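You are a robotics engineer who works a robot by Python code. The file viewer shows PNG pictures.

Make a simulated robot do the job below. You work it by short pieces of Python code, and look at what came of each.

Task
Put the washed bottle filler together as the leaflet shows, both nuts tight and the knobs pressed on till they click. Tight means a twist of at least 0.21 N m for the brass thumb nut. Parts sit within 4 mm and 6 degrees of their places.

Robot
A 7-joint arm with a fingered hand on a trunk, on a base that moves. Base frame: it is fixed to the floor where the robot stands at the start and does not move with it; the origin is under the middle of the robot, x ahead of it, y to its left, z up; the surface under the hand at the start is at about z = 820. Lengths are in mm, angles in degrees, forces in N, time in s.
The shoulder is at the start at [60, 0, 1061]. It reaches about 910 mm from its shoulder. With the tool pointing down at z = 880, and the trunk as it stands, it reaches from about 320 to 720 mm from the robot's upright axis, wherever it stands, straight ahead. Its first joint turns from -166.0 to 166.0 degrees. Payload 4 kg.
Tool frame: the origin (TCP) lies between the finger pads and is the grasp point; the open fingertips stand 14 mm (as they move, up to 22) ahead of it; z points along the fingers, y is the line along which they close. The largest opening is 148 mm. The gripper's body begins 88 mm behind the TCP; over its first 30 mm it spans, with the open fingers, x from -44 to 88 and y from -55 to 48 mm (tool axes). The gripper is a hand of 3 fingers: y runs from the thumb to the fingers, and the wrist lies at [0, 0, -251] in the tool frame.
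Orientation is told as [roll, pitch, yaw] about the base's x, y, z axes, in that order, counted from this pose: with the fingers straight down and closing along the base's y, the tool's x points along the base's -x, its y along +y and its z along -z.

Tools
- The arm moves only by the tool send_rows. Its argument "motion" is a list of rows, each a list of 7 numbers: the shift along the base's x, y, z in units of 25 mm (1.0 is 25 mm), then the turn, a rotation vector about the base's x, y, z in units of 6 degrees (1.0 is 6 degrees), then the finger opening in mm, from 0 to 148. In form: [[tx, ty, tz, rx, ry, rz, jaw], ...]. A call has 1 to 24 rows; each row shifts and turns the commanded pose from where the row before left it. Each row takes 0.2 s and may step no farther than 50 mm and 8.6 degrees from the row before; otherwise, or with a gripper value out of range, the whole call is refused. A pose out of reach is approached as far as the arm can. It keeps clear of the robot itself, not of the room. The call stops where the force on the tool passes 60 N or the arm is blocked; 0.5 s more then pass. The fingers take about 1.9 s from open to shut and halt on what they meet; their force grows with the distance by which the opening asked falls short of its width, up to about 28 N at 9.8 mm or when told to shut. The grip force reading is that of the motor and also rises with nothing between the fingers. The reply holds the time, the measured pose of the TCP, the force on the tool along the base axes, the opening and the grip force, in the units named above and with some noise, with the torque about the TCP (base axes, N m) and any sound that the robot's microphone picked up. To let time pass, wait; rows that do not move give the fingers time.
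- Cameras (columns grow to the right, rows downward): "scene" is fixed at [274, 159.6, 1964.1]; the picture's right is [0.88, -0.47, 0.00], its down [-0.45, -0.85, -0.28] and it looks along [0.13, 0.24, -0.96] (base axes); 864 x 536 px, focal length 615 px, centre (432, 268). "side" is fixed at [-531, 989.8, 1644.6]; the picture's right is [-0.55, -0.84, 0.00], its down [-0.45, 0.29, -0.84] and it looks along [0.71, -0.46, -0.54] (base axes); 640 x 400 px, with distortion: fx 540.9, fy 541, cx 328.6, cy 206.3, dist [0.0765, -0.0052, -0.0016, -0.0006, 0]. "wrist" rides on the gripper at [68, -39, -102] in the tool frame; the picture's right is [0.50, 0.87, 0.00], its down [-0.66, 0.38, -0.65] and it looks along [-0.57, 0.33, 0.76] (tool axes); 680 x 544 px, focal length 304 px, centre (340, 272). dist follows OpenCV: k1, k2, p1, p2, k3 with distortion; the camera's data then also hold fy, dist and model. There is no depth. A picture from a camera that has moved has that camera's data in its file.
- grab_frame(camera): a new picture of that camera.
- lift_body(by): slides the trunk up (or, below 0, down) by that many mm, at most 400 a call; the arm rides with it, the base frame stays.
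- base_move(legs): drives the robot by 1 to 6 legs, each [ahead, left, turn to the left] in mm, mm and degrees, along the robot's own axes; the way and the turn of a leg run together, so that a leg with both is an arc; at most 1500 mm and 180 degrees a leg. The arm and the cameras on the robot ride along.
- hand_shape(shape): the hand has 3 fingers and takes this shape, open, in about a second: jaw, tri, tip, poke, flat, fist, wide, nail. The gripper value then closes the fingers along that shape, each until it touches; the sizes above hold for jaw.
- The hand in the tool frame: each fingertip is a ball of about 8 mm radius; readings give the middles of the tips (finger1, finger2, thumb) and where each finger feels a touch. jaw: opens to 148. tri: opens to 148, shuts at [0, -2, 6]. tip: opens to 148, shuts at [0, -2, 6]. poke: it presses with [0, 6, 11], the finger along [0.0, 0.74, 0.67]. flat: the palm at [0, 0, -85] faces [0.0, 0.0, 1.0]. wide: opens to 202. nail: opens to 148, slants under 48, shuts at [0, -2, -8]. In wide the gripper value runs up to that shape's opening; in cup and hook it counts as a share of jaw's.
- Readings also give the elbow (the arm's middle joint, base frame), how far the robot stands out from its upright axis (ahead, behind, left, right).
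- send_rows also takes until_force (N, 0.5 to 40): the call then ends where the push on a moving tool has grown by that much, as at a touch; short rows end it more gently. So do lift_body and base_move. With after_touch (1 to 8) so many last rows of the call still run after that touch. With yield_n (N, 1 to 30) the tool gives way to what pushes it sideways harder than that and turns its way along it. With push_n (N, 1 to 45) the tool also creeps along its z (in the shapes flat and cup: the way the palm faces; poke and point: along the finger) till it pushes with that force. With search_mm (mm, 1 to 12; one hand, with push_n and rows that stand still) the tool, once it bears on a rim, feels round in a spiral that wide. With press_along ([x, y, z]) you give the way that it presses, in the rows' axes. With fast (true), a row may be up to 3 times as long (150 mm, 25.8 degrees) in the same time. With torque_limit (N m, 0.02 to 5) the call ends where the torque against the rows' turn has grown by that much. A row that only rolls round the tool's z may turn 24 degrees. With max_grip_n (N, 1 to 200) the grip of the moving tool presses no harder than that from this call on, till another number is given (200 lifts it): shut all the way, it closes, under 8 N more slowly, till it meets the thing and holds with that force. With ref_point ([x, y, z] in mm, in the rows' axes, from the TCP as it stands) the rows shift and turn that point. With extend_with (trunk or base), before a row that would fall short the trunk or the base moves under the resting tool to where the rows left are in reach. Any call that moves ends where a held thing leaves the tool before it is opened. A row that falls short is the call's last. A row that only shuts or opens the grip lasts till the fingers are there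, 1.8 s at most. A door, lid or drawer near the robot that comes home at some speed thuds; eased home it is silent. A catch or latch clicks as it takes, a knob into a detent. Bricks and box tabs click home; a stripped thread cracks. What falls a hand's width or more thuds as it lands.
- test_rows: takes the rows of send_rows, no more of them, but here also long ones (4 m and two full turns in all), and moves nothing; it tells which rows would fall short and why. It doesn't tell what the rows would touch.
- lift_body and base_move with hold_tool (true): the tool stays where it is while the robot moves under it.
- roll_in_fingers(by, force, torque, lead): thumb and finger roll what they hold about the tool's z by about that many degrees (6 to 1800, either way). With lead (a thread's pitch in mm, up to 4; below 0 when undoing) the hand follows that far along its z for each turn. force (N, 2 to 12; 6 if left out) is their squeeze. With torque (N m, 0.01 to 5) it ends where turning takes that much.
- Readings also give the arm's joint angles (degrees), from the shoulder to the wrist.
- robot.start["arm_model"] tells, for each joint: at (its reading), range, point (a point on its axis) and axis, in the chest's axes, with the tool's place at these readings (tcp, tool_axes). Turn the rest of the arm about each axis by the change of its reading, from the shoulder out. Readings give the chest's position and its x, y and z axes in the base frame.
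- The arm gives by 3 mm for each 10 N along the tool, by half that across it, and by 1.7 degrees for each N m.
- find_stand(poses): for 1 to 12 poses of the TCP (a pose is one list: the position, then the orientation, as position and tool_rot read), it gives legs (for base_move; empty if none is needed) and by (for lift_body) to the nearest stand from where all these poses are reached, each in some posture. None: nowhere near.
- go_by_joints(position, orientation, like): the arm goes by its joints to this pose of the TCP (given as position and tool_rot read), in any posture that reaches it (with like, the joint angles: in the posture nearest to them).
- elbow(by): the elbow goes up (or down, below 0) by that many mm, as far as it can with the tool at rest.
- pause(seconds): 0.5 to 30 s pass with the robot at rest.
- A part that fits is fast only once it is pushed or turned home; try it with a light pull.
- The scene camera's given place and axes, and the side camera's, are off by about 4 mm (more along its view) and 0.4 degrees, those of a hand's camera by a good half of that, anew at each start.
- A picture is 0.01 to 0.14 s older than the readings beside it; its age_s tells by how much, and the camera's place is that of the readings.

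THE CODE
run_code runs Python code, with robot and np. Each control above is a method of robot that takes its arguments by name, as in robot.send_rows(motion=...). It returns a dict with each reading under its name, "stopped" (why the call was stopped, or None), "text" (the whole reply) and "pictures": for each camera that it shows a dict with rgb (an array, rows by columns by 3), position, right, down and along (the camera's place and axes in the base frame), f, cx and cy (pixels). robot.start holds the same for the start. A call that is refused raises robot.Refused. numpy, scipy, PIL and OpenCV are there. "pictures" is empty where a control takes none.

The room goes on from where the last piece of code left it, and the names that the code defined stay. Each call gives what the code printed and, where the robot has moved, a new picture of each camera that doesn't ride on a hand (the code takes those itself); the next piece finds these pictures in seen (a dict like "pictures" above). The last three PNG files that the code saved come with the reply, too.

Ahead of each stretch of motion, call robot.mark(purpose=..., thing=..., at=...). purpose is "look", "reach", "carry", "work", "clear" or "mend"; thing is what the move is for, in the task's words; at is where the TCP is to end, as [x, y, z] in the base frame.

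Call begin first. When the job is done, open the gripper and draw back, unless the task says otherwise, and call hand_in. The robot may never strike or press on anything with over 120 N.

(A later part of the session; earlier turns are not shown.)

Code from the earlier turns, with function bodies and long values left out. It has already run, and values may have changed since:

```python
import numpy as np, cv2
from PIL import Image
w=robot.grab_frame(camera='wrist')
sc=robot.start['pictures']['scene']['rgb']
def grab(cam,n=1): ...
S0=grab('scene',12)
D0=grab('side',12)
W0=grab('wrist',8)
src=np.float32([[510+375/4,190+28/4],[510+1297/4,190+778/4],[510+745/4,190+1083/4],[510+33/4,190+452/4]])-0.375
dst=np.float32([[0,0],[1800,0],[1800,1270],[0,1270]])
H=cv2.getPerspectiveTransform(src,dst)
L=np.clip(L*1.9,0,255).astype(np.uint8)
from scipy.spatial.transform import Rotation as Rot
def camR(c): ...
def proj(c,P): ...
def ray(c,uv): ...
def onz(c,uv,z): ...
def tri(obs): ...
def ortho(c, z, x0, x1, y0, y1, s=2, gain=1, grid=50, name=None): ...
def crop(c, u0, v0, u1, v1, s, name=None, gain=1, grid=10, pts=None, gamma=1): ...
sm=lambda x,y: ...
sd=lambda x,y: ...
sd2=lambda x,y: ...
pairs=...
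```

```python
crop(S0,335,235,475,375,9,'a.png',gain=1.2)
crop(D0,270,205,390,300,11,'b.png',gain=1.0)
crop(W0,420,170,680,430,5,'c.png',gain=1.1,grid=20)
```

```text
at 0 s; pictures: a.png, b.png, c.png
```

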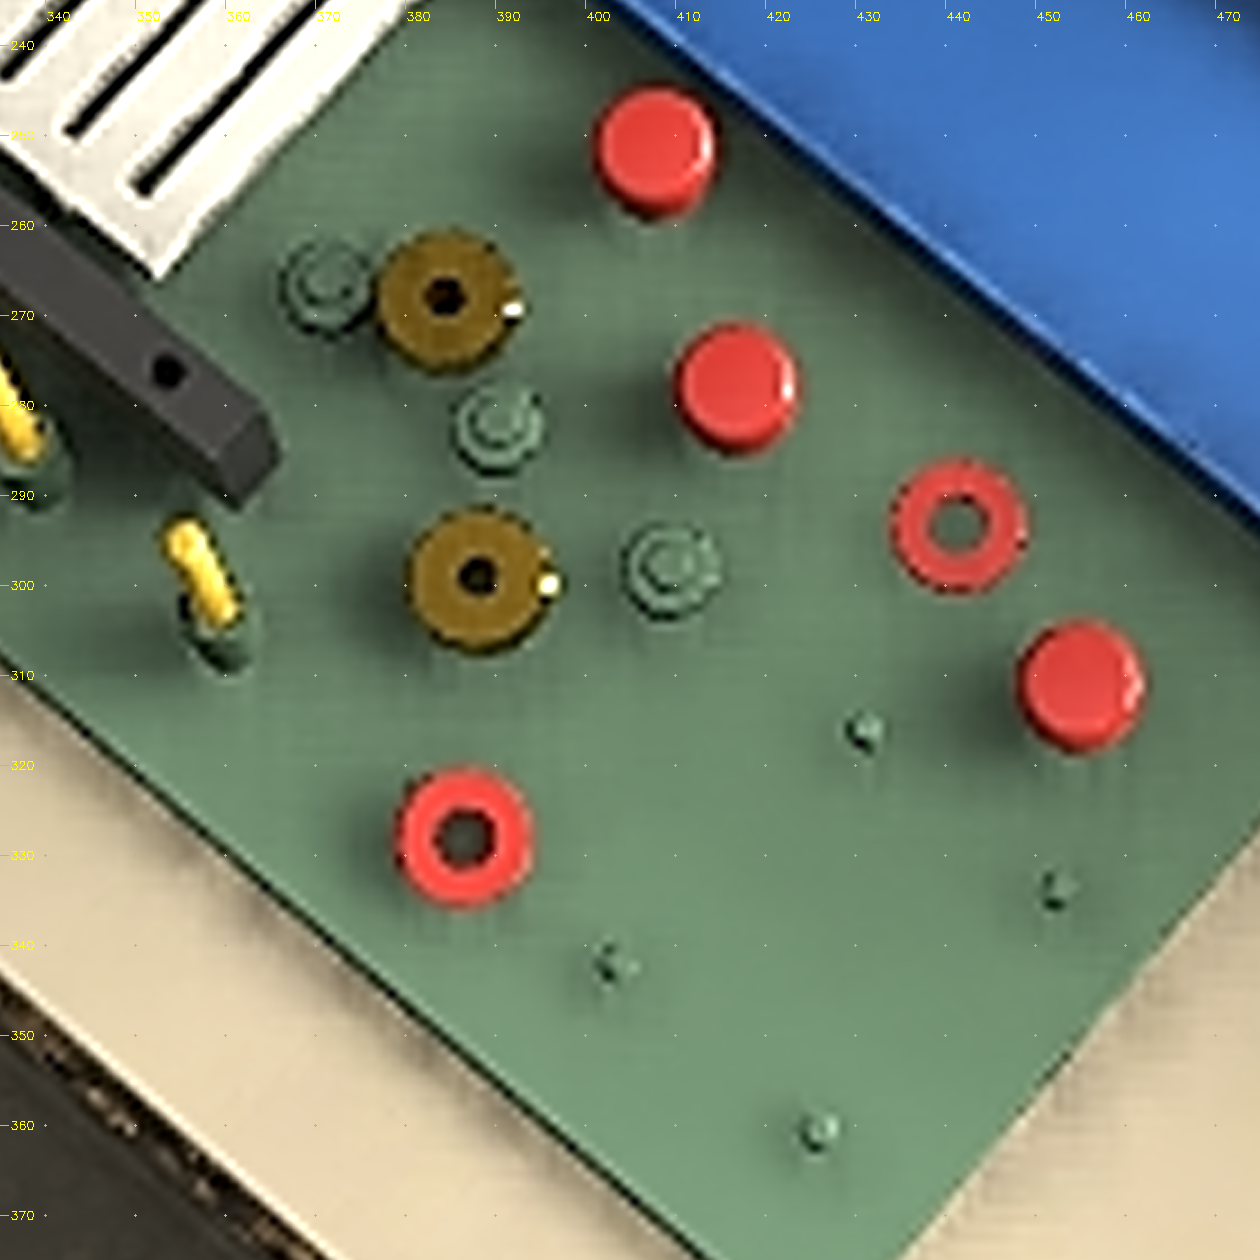

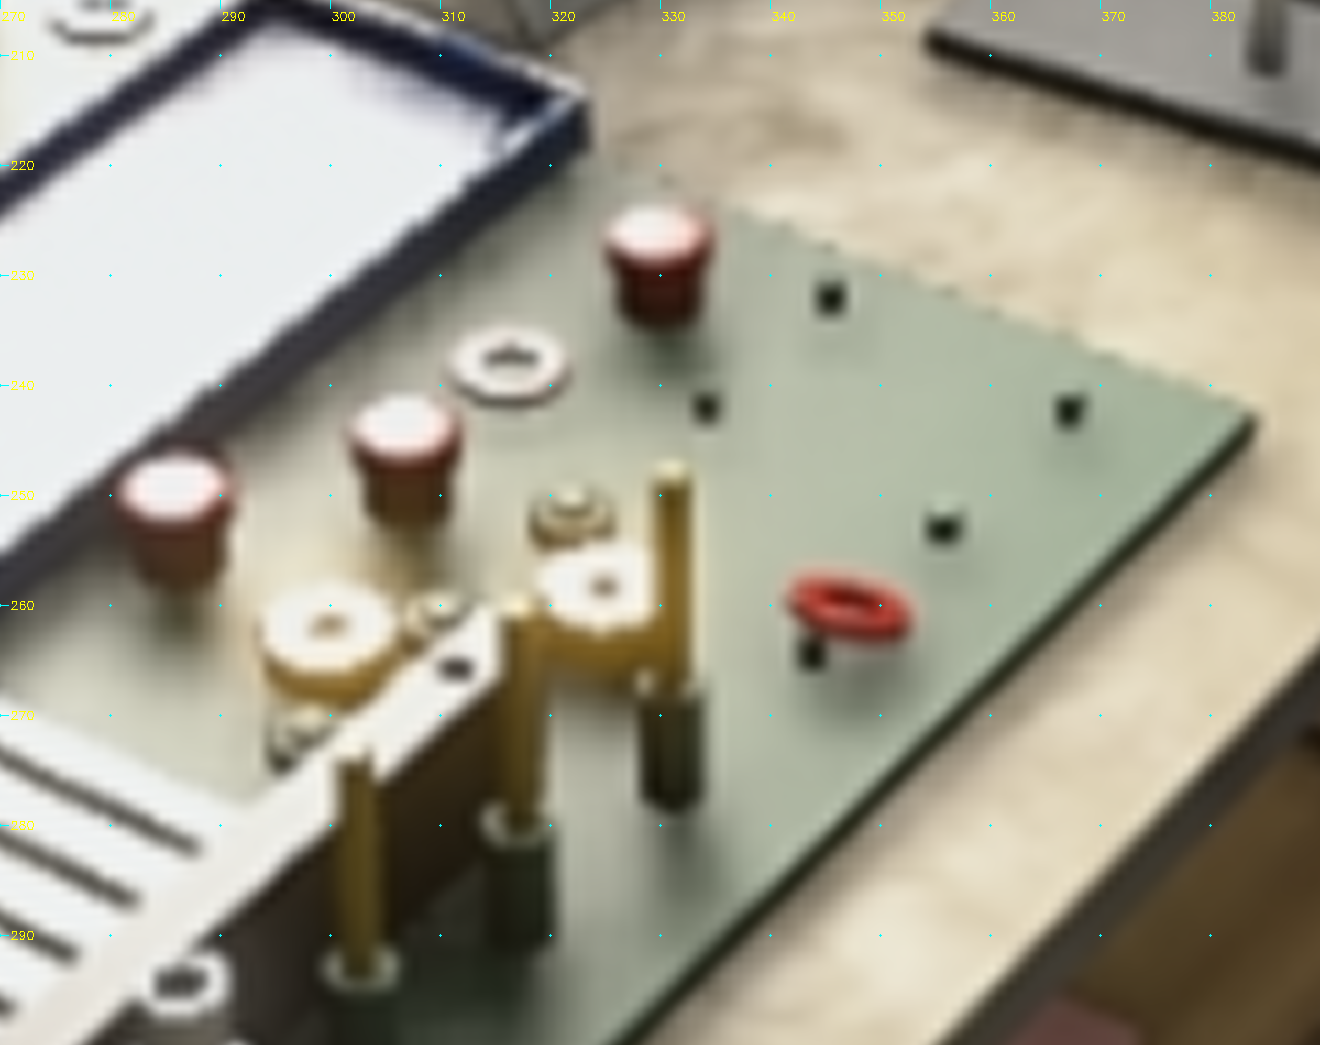

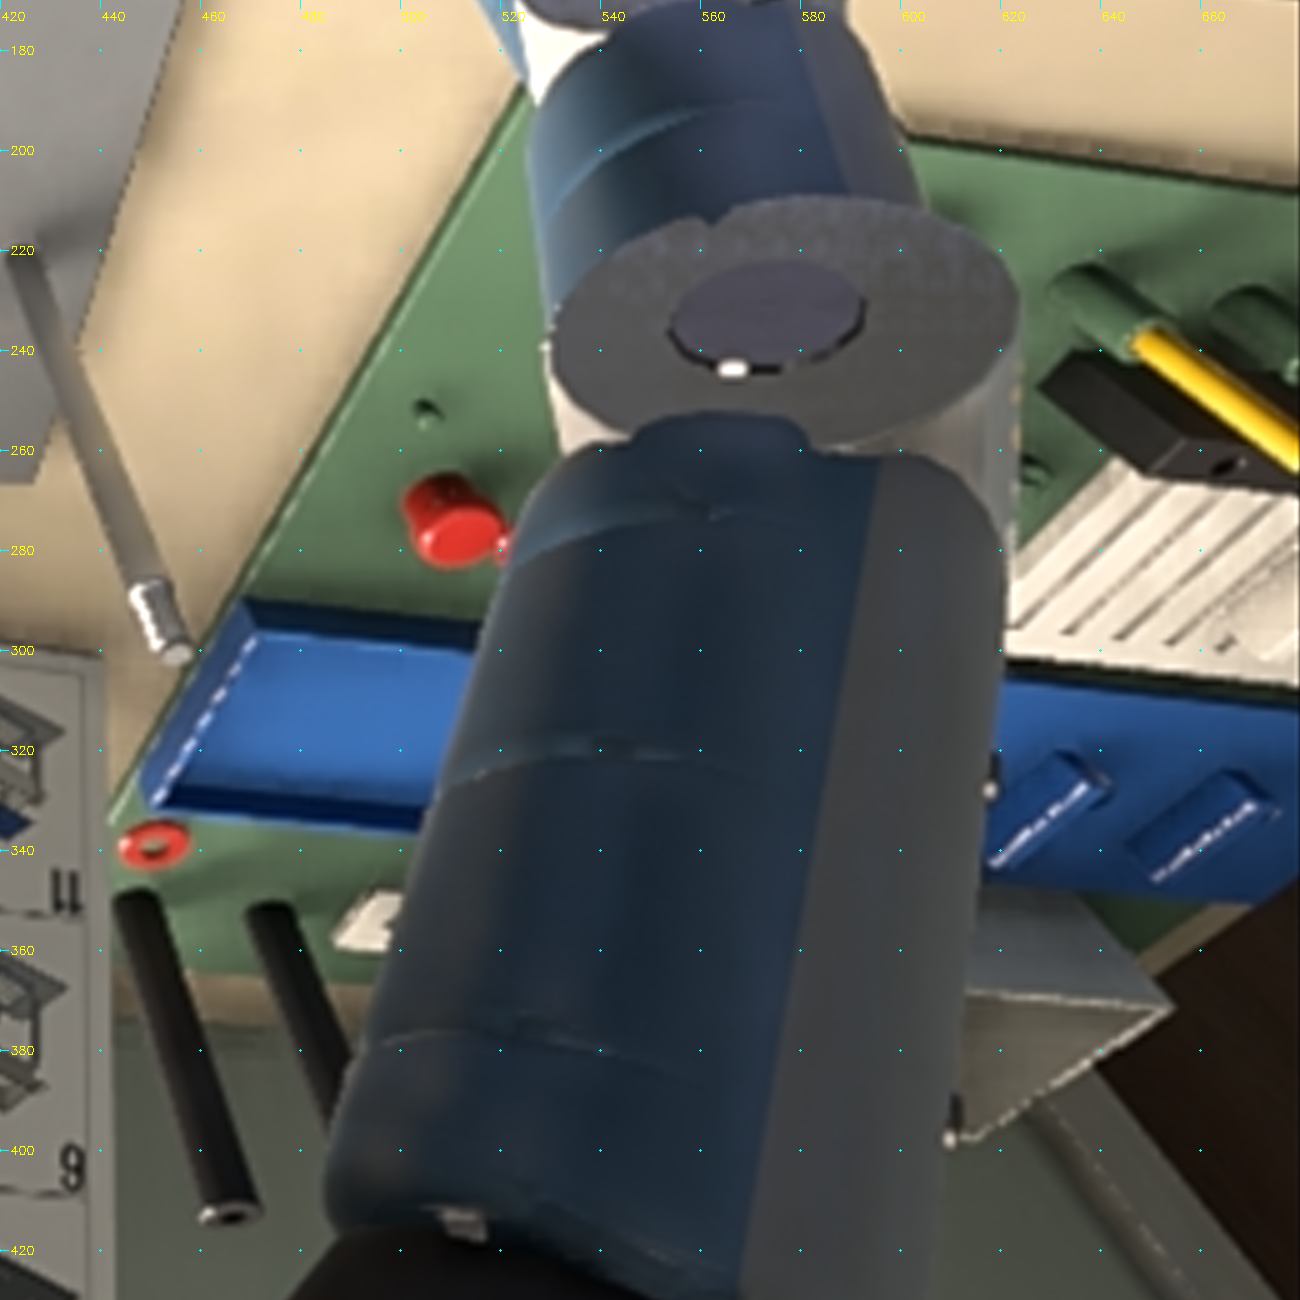

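```python
a=np.radians(22.0); U=np.array([np.cos(a),np.sin(a),0]); V=np.array([-np.sin(a),np.cos(a),0]); Z=np.array([0,0,1.])
uv=lambda P:np.round([P@U,P@V,P[2]],1)
PT={k:tri([(S0,p),(D0,q)])[0] for k,(p,q) in pairs.items()}
for k,P in PT.items(): print(k,uv(P))
for n,p in {'edge1':(220,246),'edge2':(300,316),'edge3':(400,401),'edge4':(500,487),'back1':(390,65),'back2':(470,125),'back3':(560,190)}.items(): print(n,uv(onz(S0,p,822)))
for z in (800,880):
  print([onz(S0,p,z).round() for p in [(210,536),(290,490),(370,477),(420,490),(447,536)]])
for z in (100,250):
  print([onz(S0,p,z).round() for p in [(320,480),(345,455),(375,440),(420,462),(445,495),(457,536)]])
Image.fromarray(np.clip(255*(D0['f32']/255)**0.6,0,255).astype(np.uint8)).resize((1600,1000),Image.LANCZOS).save('a.png')
Image.fromarray(np.clip(255*(S0['f32']/255)**0.6,0,255).astype(np.uint8)).resize((1728,1072),Image.LANCZOS).save('b.png')
poses=[[537,674,880,0,0,22],[568,-110,1000,0,0,22],[624,480,950,0,0,22],[175,698,890,0,0,22],[300,386,835,0,0,22],[424,172,1000,0,0,22],[610,401,830,0,0,22]]
print(robot.find_stand(poses=poses))
```

```text
matFL [390.6 609.  830. ]
matFR [390.7 123.5 829.3]
matBL [805.7 607.9 825.9]
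tube1 [758.3 210.9 962.3]
tube2 [758.3 151.8 960.3]
tankhole [749.8 582.4 834.4]
tankFL [695.3 541.7 880.8]
tankFR [697.1 306.  882.5]
tankBR [804.2 304.1 881. ]
tankBL [804.2 541.6 880.1]
lidh1 [628.4 558.  838.9]
lidh2 [628.1 488.1 839.4]
lidh3 [628.4 418.4 839.1]
noz1 [424.2 581.5 895.8]
noz2 [423.9 527.4 896.1]
noz3 [424.2 473.6 896.2]
rod1 [424.3 419.8 913.1]
rod2 [424.9 365.7 913.5]
rod3 [424.9 312.1 914.1]
barh1 [452.5 518.2 874.6]
barh2 [453.5 348.5 873.4]
nut1 [506.2 323.  845. ]
nut2 [465.5 278.  844.6]
knob1 [558.4 309.4 851.4]
knob2 [530.4 262.5 851.6]
knob3 [527.2 167.  850.8]
seal1 [422.9 245.2 837.3]
seal2 [539.9 210.4 833.2]
seal3 [716.1 143.7 832.5]
trayFL [581.3 361.  842.5]
trayFR [579.9 122.1 845.1]
trayBR [677.1 122.3 842.3]
trayBL [676.6 360.  847.2]
grFL [472.1 604.4 837.9]
grBL [562.2 603.4 836.4]
grBR [561.3 374.7 834.5]
postL [457.7   1.2 991.8]
postR [ 485.4 -315.2  989.7]
pinL [530.8 -66.3 864.3]
pinR [ 546.5 -235.7  862.6]
baseBL [537.2  32.8 832. ]
baseFL [373.1  16.8 832.4]
edge1 [333.9 601.5 822. ]
edge2 [332.8 386.3 822. ]
edge3 [334.8 138.8 822. ]
edge4 [335.4 -92.  822. ]
back1 [853.1 613.5 822. ]
back2 [851.7 392.9 822. ]
back3 [854.5 163.3 822. ]
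[array([-141.,  207.,  800.]), array([ 14., 210., 800.]), array([150., 163., 800.]), array([218., 101., 800.]), array([225.,  11., 800.])]
[array([-113.,  203.,  880.]), array([ 32., 207., 880.]), array([158., 162., 880.]), array([222., 105., 880.]), array([228.,  22., 880.])]
[array([-56., 224., 100.]), array([ 38., 253., 100.]), array([133., 249., 100.]), array([221., 133., 100.]), array([242.,  20., 100.]), array([220., -91., 100.])]
[array([-29., 219., 250.]), array([ 57., 245., 250.]), array([145., 242., 250.]), array([225., 135., 250.]), array([244.,  31., 250.]), array([224., -71., 250.])]
{'stopped': None, 'text': 'legs: None\nby: None', 'legs': None, 'by': None, 'pictures': {}}
at 0 s; pictures: scene, side, a.png, b.png
```

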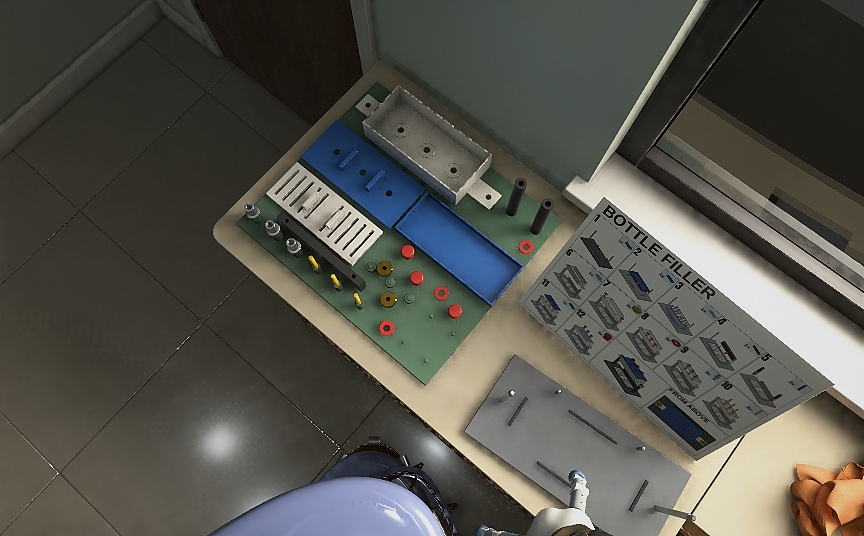

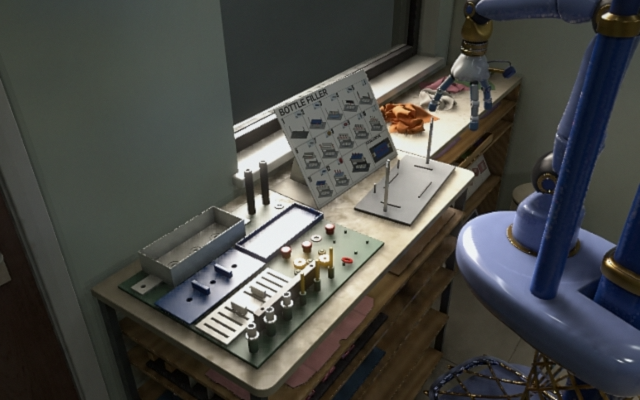

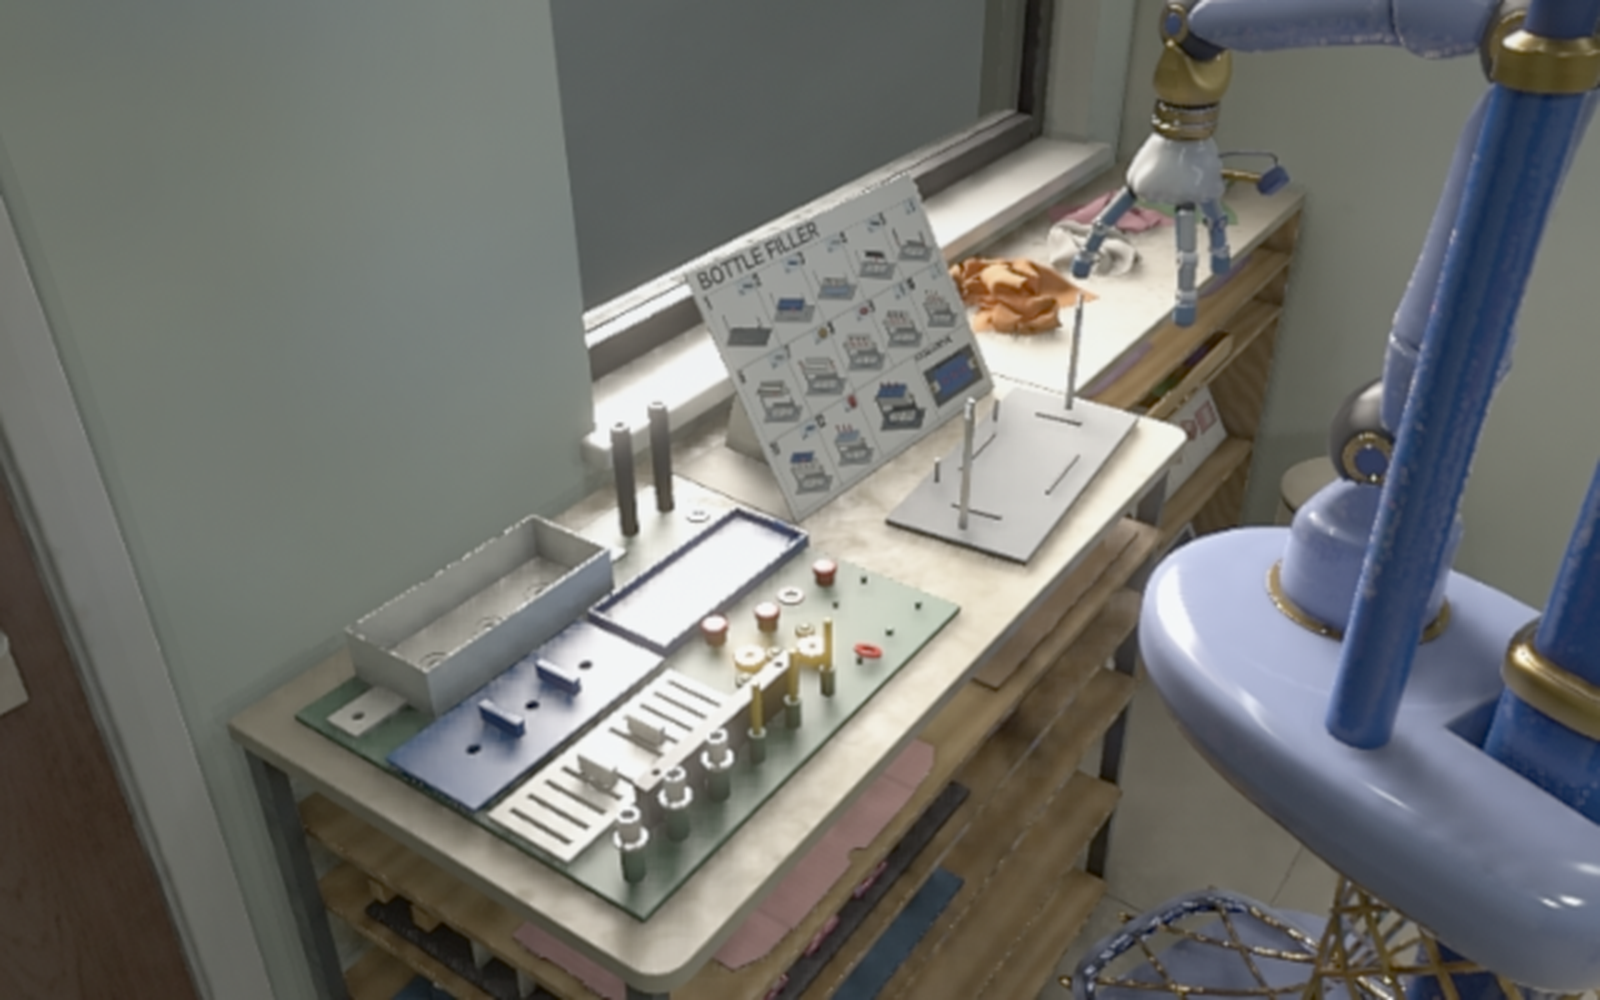

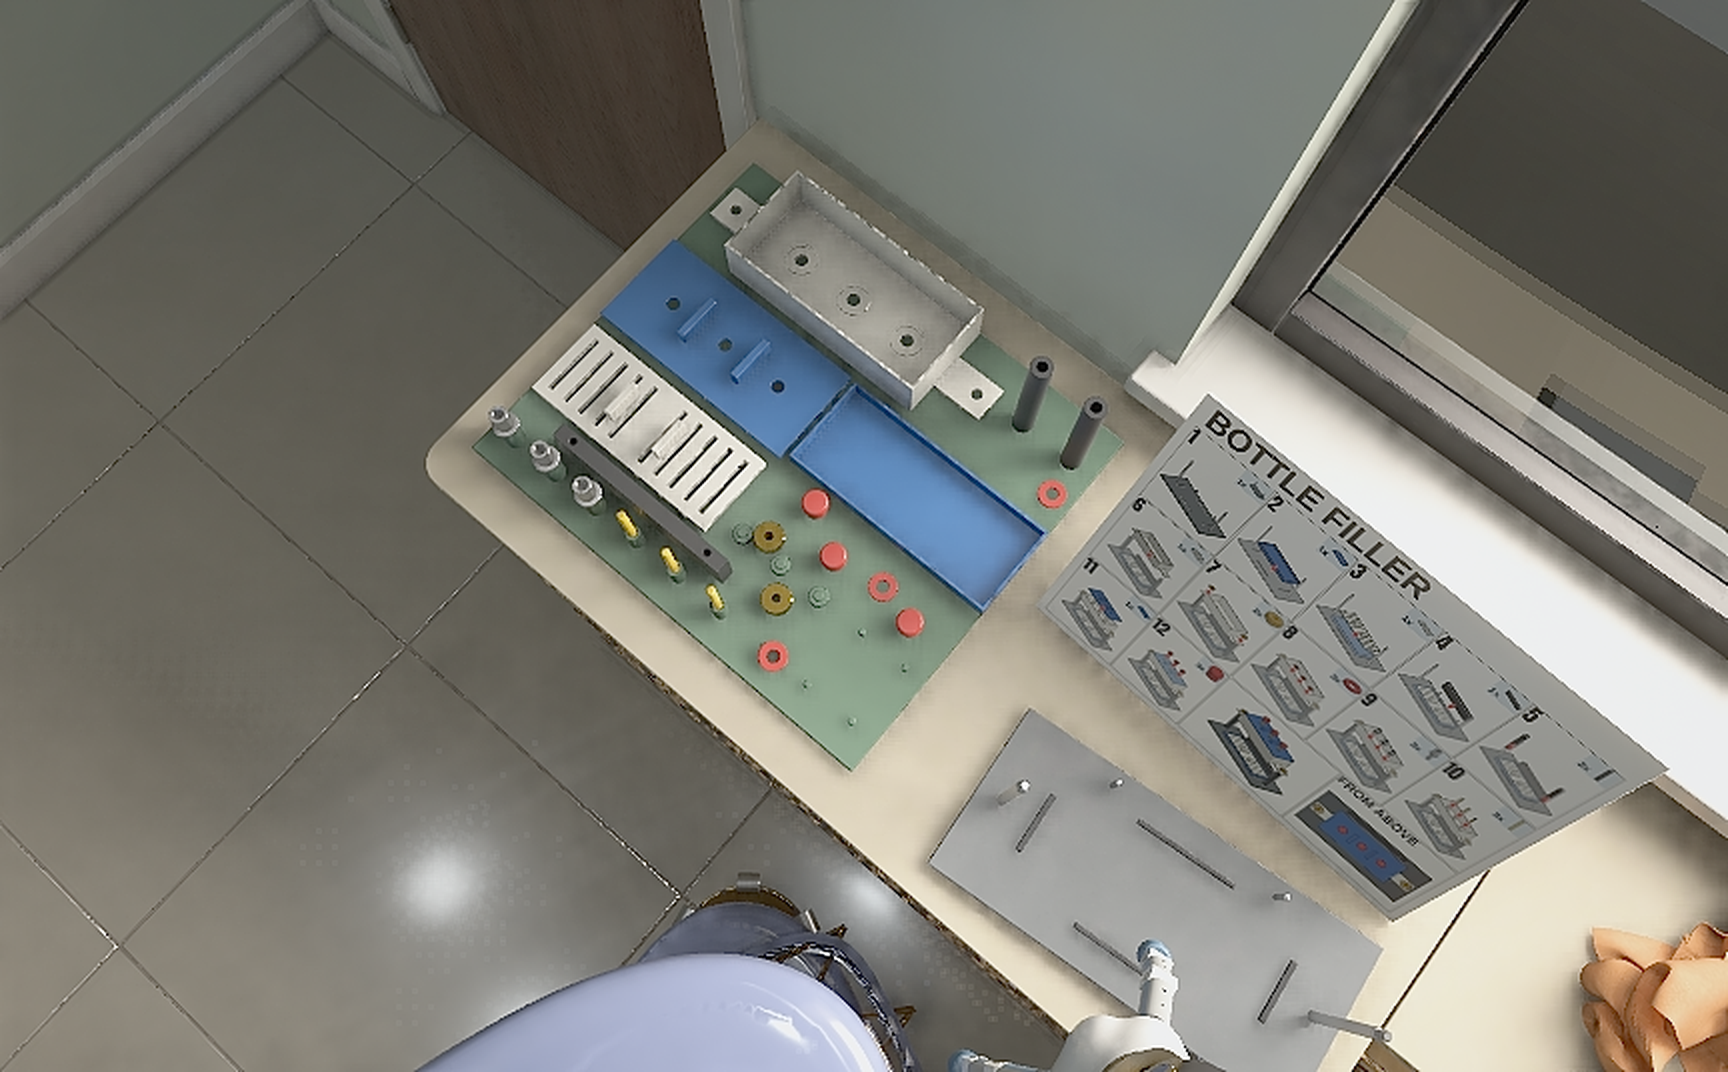

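```python
R0=np.diag([-1.,1,-1])
def Rof(rpy): return Rot.from_euler('xyz',rpy,degrees=True).as_matrix()@R0
def T(u,v,z): return U*u+V*v+Z*z
def test_from(ur,vr,dz,lst):
    for n,(u,v,z,yaw) in lst.items():
        p=np.array([u-ur,v-vr,z-dz]); y=yaw-22
        d=(p-np.array(robot.start['position']))/25
        r=robot.test_rows(motion=[[*d,0,0,y/6,100]])
        print(n,r['text'][:230].replace('\n',' | '))
lst={'tray':(648,221,835,-68),'tube1':(758,211,945,-68),'tube2':(758,152,945,-68),'tube1up':(750,211,985,-68),'postRtube':(485,-315,1125,-68),'postL':(458,1,1125,-68),'lid':(628,488,850,-68),'seal1':(423,245,830,-68),'seal3':(716,144,830,-68),'noz':(424,581,885,-68),'tank':(770,423,865,-68)}
test_from(60,150,60,lst)
print(); test_from(60,400,60,{'tank':(770,423,865,-68),'tank2':(750,423,865,-68)})
```

```text
tray every row is in reach | fingertips at the last pose, as now bent (base frame): [[629.0, 142.0, 769.0], [629.0, 0.0, 769.0], [506.0, 71.0, 769.0]]
tube1 every row is in reach | fingertips at the last pose, as now bent (base frame): [[739.0, 132.0, 879.0], [739.0, -10.0, 879.0], [616.0, 61.0, 879.0]]
tube2 every row is in reach | fingertips at the last pose, as now bent (base frame): [[739.0, 73.0, 879.0], [739.0, -69.0, 879.0], [616.0, 2.0, 879.0]]
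tube1up every row is in reach | fingertips at the last pose, as now bent (base frame): [[731.0, 132.0, 919.0], [731.0, -10.0, 919.0], [608.0, 61.0, 919.0]]
postRtube every row is in reach | fingertips at the last pose, as now bent (base frame): [[466.0, -394.0, 1059.0], [466.0, -536.0, 1059.0], [343.0, -465.0, 1059.0]]
postL every row is in reach | fingertips at the last pose, as now bent (base frame): [[439.0, -78.0, 1059.0], [439.0, -220.0, 1059.0], [316.0, -149.0, 1059.0]]
lid every row is in reach | fingertips at the last pose, as now bent (base frame): [[609.0, 409.0, 784.0], [609.0, 267.0, 784.0], [486.0, 338.0, 784.0]]
seal1 every row is in reach | fingertips at the last pose, as now bent (base frame): [[404.0, 166.0, 764.0], [404.0, 24.0, 764.0], [281.0, 95.0, 764.0]]
seal3 every row is in reach | fingertips at the last pose, as now bent (base frame): [[697.0, 65.0, 764.0], [697.0, -77.0, 764.0], [574.0, -6.0, 764.0]]
noz every row is in reach | fingertips at the last pose, as now bent (base frame): [[405.0, 502.0, 819.0], [405.0, 360.0, 819.0], [282.0, 431.0, 819.0]]
tank would fall short: row 1 (row 1: the arm is stretched; short by 53.0 mm and 9.0 degrees; no clear posture reaches the last pose from here; it does with the base 100.0 mm ahead and 0.0 to the left; it does with the tool turned by [2

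tank every row is in reach | fingertips at the last pose, as now bent (base frame): [[751.0, 94.0, 799.0], [751.0, -48.0, 799.0], [628.0, 23.0, 799.0]]
tank2 every row is in reach | fingertips at the last pose, as now bent (base frame): [[731.0, 94.0, 799.0], [731.0, -48.0, 799.0], [608.0, 23.0, 799.0]]
at 0 s; pictures: scene, side
```

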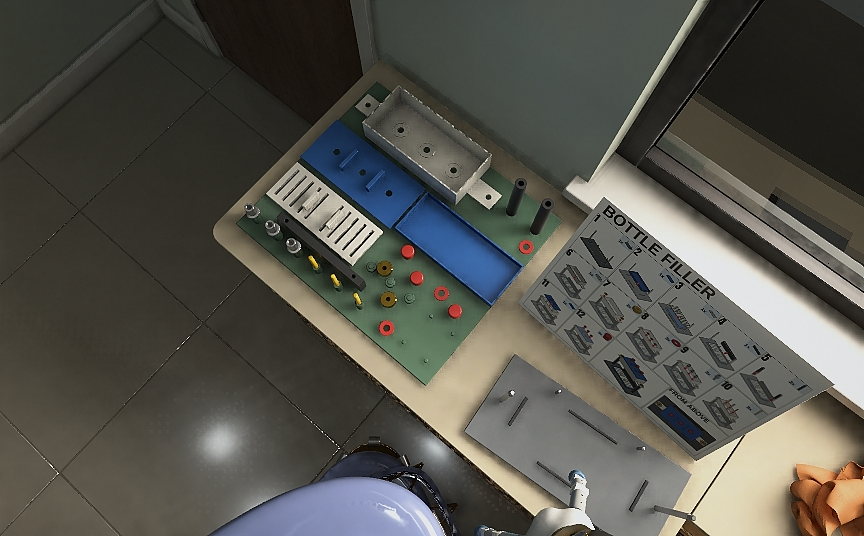

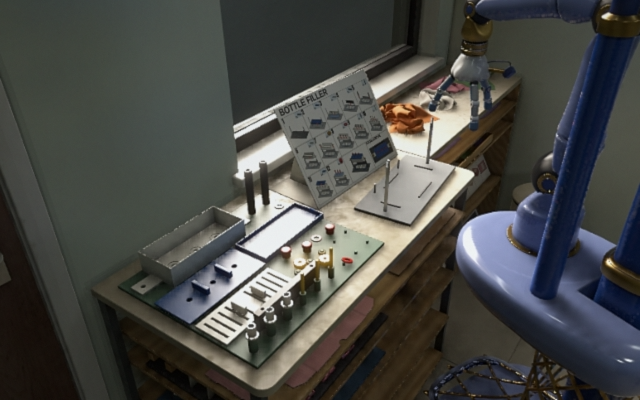

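```python
def grab(cam,n=1):
    ps=[robot.grab_frame(camera=cam)['pictures'][cam] for i in range(n)]
    q=dict(ps[-1]); f=np.mean([p['rgb'].astype(np.float32) for p in ps],0)
    for k in ('position','right','down','along'): q[k]=np.mean([p[k] for p in ps],0)
    q['rgb']=np.clip(f,0,255).astype(np.uint8); q['f32']=f
    if cam=='wrist': q['sd']=np.std([p['position'] for p in ps],0)
    return q
W={}; W[0]=grab('wrist',8); print(W[0]['position'],W[0]['sd'])
last=robot.start
def show(r,full=False):
    global last
    last=r
    if full: print(r['text']); return
    P=np.array(r['position'])
    print('t',r['t'],'stop',r['stopped'],'pos',r['position'],'uv',uv(P),'rot',r['tool_rot'],'F',r['ft_force'],'M',r['torque'],'w',r['grip_width'],'g',r['grasp_force'])
    ex={k:v for k,v in r.items() if k not in robot.start.keys()}
    if ex: print('   ',ex)
robot.mark(purpose='reach',thing='drip tray',at=list(T(648,221,835)))
r=robot.base_move(legs=[[0,0,22]]); show(r,True)
W[1]=grab('wrist',6)
x,y,h=r['robot x, y, heading']; d=T(58,150,0)[:2]-[x,y]; hh=np.radians(h)
r=robot.base_move(legs=[[d[0]*np.cos(hh)+d[1]*np.sin(hh),-d[0]*np.sin(hh)+d[1]*np.cos(hh),0]]); show(r,True)
W[2]=grab('wrist',6)
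Image.fromarray(W[1]['rgb']).resize((1360,1088),Image.LANCZOS).save('a.png')
Image.fromarray(W[2]['rgb']).resize((1360,1088),Image.LANCZOS).save('b.png')
```

```text
[ 287.5  -47.4 1208. ] [0.00000000e+00 7.10542736e-15 0.00000000e+00]
t: 1.4
position: [333.3, 125.2, 1105.4]
tool_rot: [-0.2, 0.0, 21.9]
ft_force: [-0.4, 0.5, -0.1]
torque: [0.01, 0.0, 0.01]
grip_width: 147.8
grasp_force: 0.1
shape: jaw
fingertips: [[70.7, 41.4, 6.1], [-71.5, 41.0, 5.9], [-0.2, -82.6, 6.5]]
joint angles: [-14.0, -10.9, -13.3, 114.5, -2.6, 76.2, -88.4]
elbow: [35.1, -1.3, 1398.7]
trunk travel left (down, up): [-496.0, 94.0]
robot x, y, heading: [2.2, -0.7, 21.8]
stands out: [439.0, 323.0, 341.0, 310.0]
chest position: [0.1, 0.6, 1061.0]
chest axes: [[0.9278, 0.3731, 0.0001], [-0.3731, 0.9278, -0.0002], [-0.0002, 0.0001, 1.0]]
t: 3.0
position: [330.9, 285.4, 1105.9]
tool_rot: [-0.1, 0.0, 21.9]
ft_force: [0.6, 0.8, -0.3]
torque: [0.0, 0.0, 0.01]
grip_width: 147.8
grasp_force: 0.0
shape: jaw
fingertips: [[70.7, 41.4, 6.1], [-71.5, 41.0, 5.9], [-0.2, -82.6, 6.5]]
joint angles: [-14.0, -10.9, -13.3, 114.5, -2.6, 76.2, -88.5]
elbow: [35.9, 158.2, 1398.1]
trunk travel left (down, up): [-496.0, 94.0]
robot x, y, heading: [-3.3, 160.9, 22.0]
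stands out: [440.0, 338.0, 342.0, 324.0]
chest position: [-4.9, 160.4, 1061.6]
chest axes: [[0.9281, 0.3723, -0.0002], [-0.3723, 0.9281, -0.0006], [0.0, 0.0006, 1.0]]
at 3 s; pictures: scene, side, a.png, b.png
```

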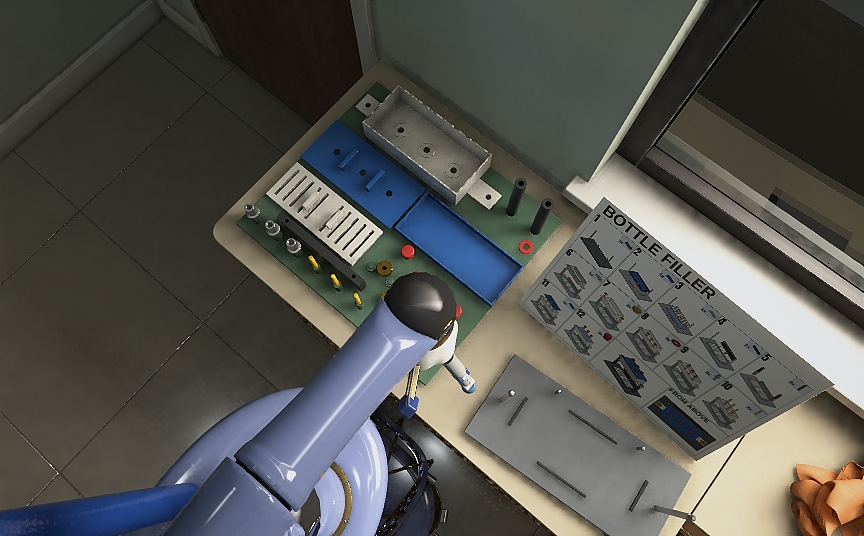

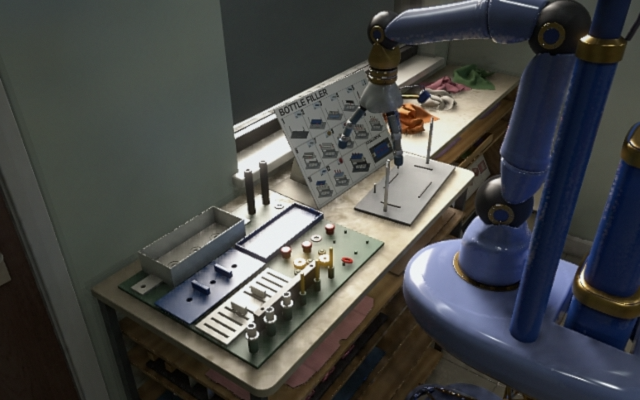

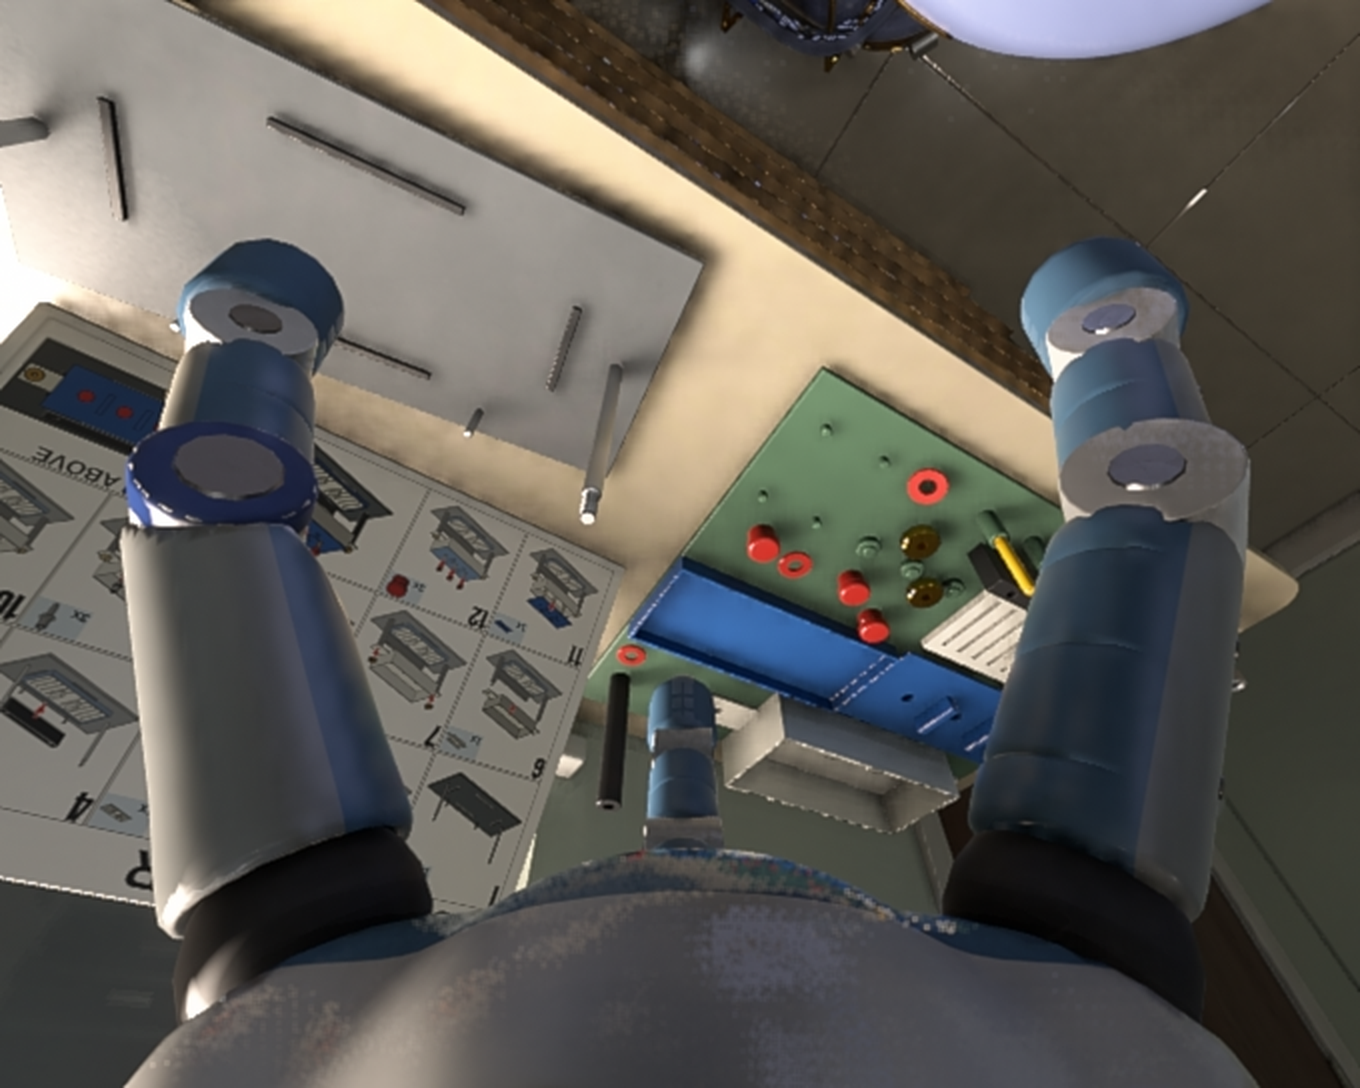

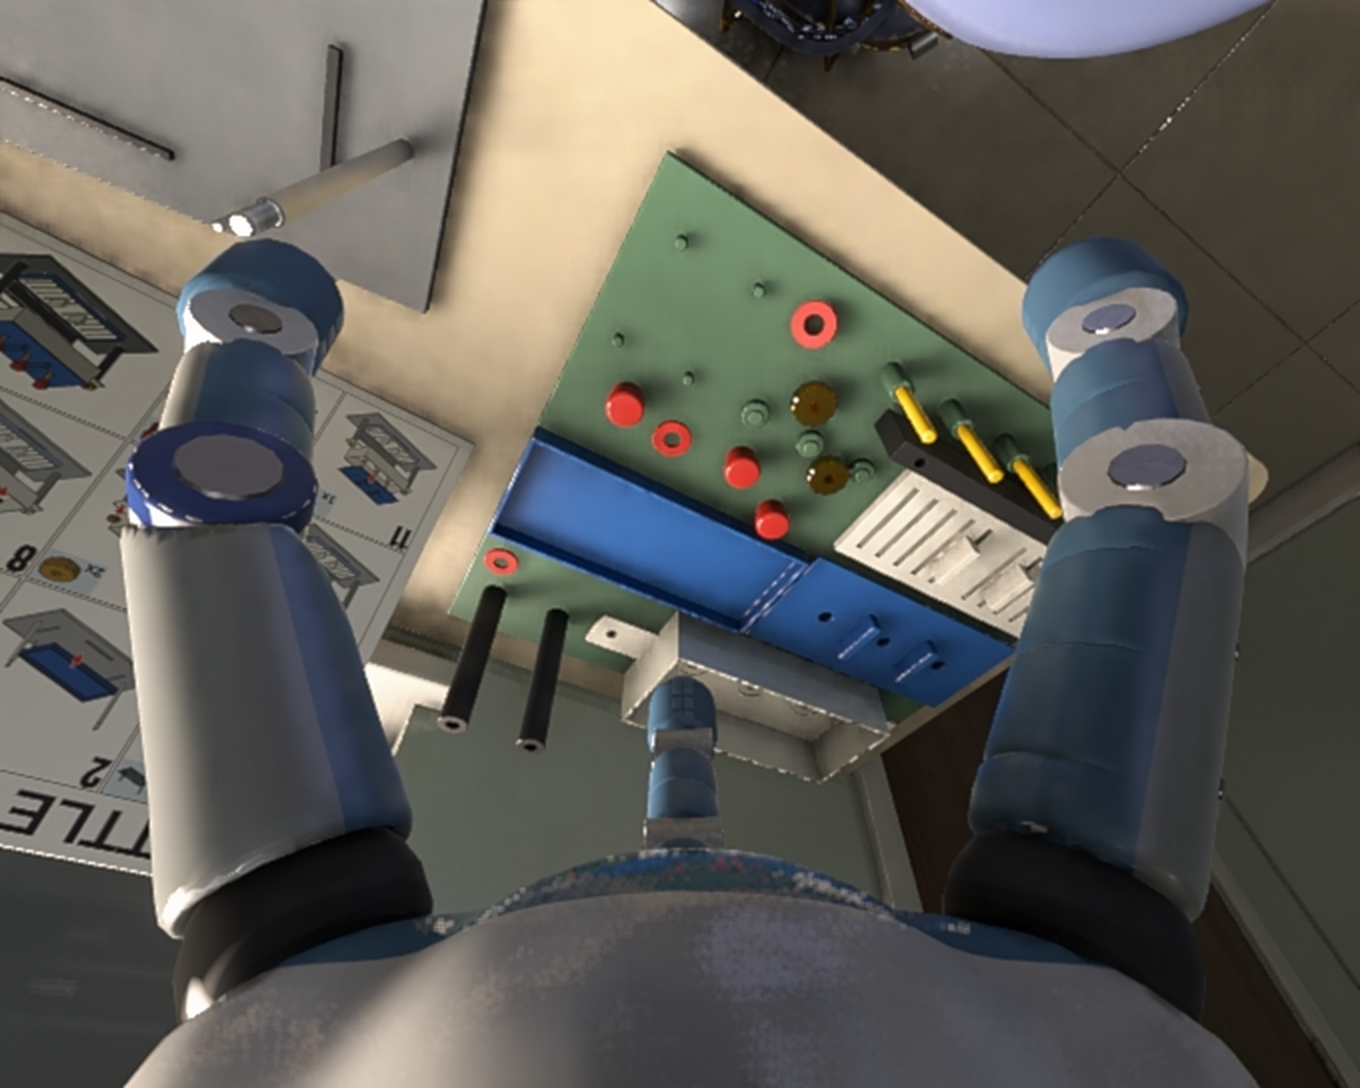

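```python
# reported camera mount in the tool frame (from three resting poses)
Ms=[];ts=[]
for Wk,(p,rp) in zip([W[0],W[1],W[2]],[([356.8,-8.5,1105.6],[0,0,0]),([333.3,125.2,1105.4],[-0.2,0,21.9]),([330.9,285.4,1105.9],[-0.1,0,21.9])]):
    Rt=Rof(rp); Ms.append(camR(Wk)@Rt); ts.append(Rt.T@(Wk['position']-p))
print(np.round(ts,2)); print(np.round(Ms,4))
MOUNT_R=Rot.from_matrix(Ms).mean().as_matrix(); MOUNT_T=np.mean(ts,0)
LOG=[]
def cur():
    return np.array(last['position'],float),Rof(last['tool_rot'])
def asR(o):
    if np.isscalar(o): return Rof([0,0,o])
    o=np.array(o,float)
    return o if o.ndim==2 else Rof(o)
JAW=148.
def plan(wps,vmax=44,acc=16,rmax=8.2,rad=40,start=None,vend=None):
    """wps: list of (pos, orientation or None, jaw or None); corners are rounded"""
    p0,Ra=start if start is not None else cur()
    P=[p0];Rs=[Ra];J=[JAW]
    for w in wps:
        P.append(np.array(w[0],float)); Rs.append(Rs[-1] if len(w)<2 or w[1] is None else asR(w[1])); J.append(J[-1] if len(w)<3 or w[2] is None else w[2])
    rv=[Rot.from_matrix(R@Ra.T).as_rotvec() for R in Rs]
    Q=np.array([np.r_[p,np.degrees(v),j] for p,v,j in zip(P,rv,J)])
    pts=[Q[0]]
    for i in range(1,len(Q)-1):
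        l1=np.linalg.norm(Q[i,:3]-Q[i-1,:3]); l2=np.linalg.norm(Q[i+1,:3]-Q[i,:3])
        rr=rad[i-1] if not np.isscalar(rad) else rad
        A=Q[i]+(Q[i-1]-Q[i])*min(0.5,rr/max(l1,1e-6)); B=Q[i]+(Q[i+1]-Q[i])*min(0.5,rr/max(l2,1e-6))
        for t in np.linspace(0,1,13): pts.append((1-t)**2*A+2*t*(1-t)*Q[i]+t*t*B)
    pts.append(Q[-1]); pts=np.array(pts); d=np.diff(pts,axis=0)
    seg=np.maximum(np.linalg.norm(d[:,:3],axis=1),np.linalg.norm(d[:,3:6],axis=1)*vmax/rmax)+1e-9
    s=np.r_[0,np.cumsum(seg)]; Lt=s[-1]
    n=1
    while True:
        k=np.arange(n); v=np.minimum(np.minimum((k+0.7)*acc,(n-k-0.3)*acc),vmax)
        if v.sum()>=Lt: break
        n+=1
    ss=np.cumsum(v)/v.sum()*Lt
    X=np.array([np.interp(ss,s,pts[:,j]) for j in range(7)]).T
    rows=[];pp=p0;Rp=np.eye(3)
    for x in X:
        Rn=Rot.from_rotvec(np.radians(x[3:6])).as_matrix()
        rows.append([*((x[:3]-pp)/25),*(np.degrees(Rot.from_matrix(Rn@Rp.T).as_rotvec())/6),float(np.clip(x[6],0,202))]); pp=x[:3];Rp=Rn
    return [[float(a) for a in r] for r in rows]
def send(rows,full=False,**kw):
    global JAW
    for i in range(0,len(rows),24):
        r=robot.send_rows(motion=rows[i:i+24],**kw); JAW=rows[min(i+23,len(rows)-1)][6]
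        LOG.append(r['text']); show(r,full)
        if r['stopped']: break
    return r
def go(wps,full=False,vmax=44,acc=16,rad=40,**kw):
    rows=plan(wps,vmax=vmax,acc=acc,rad=rad)
    t=robot.test_rows(motion=rows[:24])['text']
    if not t.startswith('every row'): print('NOT SENT:',t); return None
    return send(rows,full,**kw)
RD={}
def shot(k,n=4,name=None):
    W[k]=grab('wrist',n); RD[k]=last
    if name: Image.fromarray(W[k]['rgb']).resize((1360,1088),Image.LANCZOS).save(name)
    return W[k]
go([(T(560,215,1020),-68)],full=True)
shot(3,name='a.png');
```

```text
[[  69.3   -38.9  -102.4 ]
 [  69.13  -39.07 -102.66]
 [  70.06  -39.05 -101.43]]
[[[ 4.995e-01  8.663e-01  6.000e-04]
  [-6.555e-01  3.783e-01 -6.536e-01]
  [-5.664e-01  3.261e-01  7.568e-01]]

 [[ 4.985e-01  8.669e-01 -1.900e-03]
  [-6.555e-01  3.755e-01 -6.552e-01]
  [-5.672e-01  3.279e-01  7.555e-01]]

 [[ 4.997e-01  8.662e-01 -5.000e-04]
  [-6.556e-01  3.778e-01 -6.539e-01]
  [-5.662e-01  3.270e-01  7.566e-01]]]
t: 6.3
position: [437.8, 407.7, 1020.3]
tool_rot: [0.1, 0.1, -68.0]
ft_force: [0.1, -0.7, 0.0]
torque: [-0.03, -0.01, 0.05]
grip_width: 147.8
grasp_force: 0.0
shape: jaw
fingertips: [[70.7, 41.4, 6.1], [-71.5, 41.0, 5.9], [-0.2, -82.6, 6.5]]
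joint angles: [-17.9, 18.0, -11.6, 96.6, 4.0, 65.7, 5.1]
elbow: [161.9, 262.0, 1369.8]
joints allow a turn about the tool's z of: [210.0, -190.0]
trunk travel left (down, up): [-496.0, 94.0]
robot x, y, heading: [-4.8, 161.3, 21.8]
stands out: [555.0, 338.0, 341.0, 324.0]
chest position: [-3.3, 160.1, 1060.5]
chest axes: [[0.9281, 0.3723, 0.0], [-0.3723, 0.9281, -0.0001], [0.0, 0.0001, 1.0]]
at 6 s; pictures: scene, side, a.png
```

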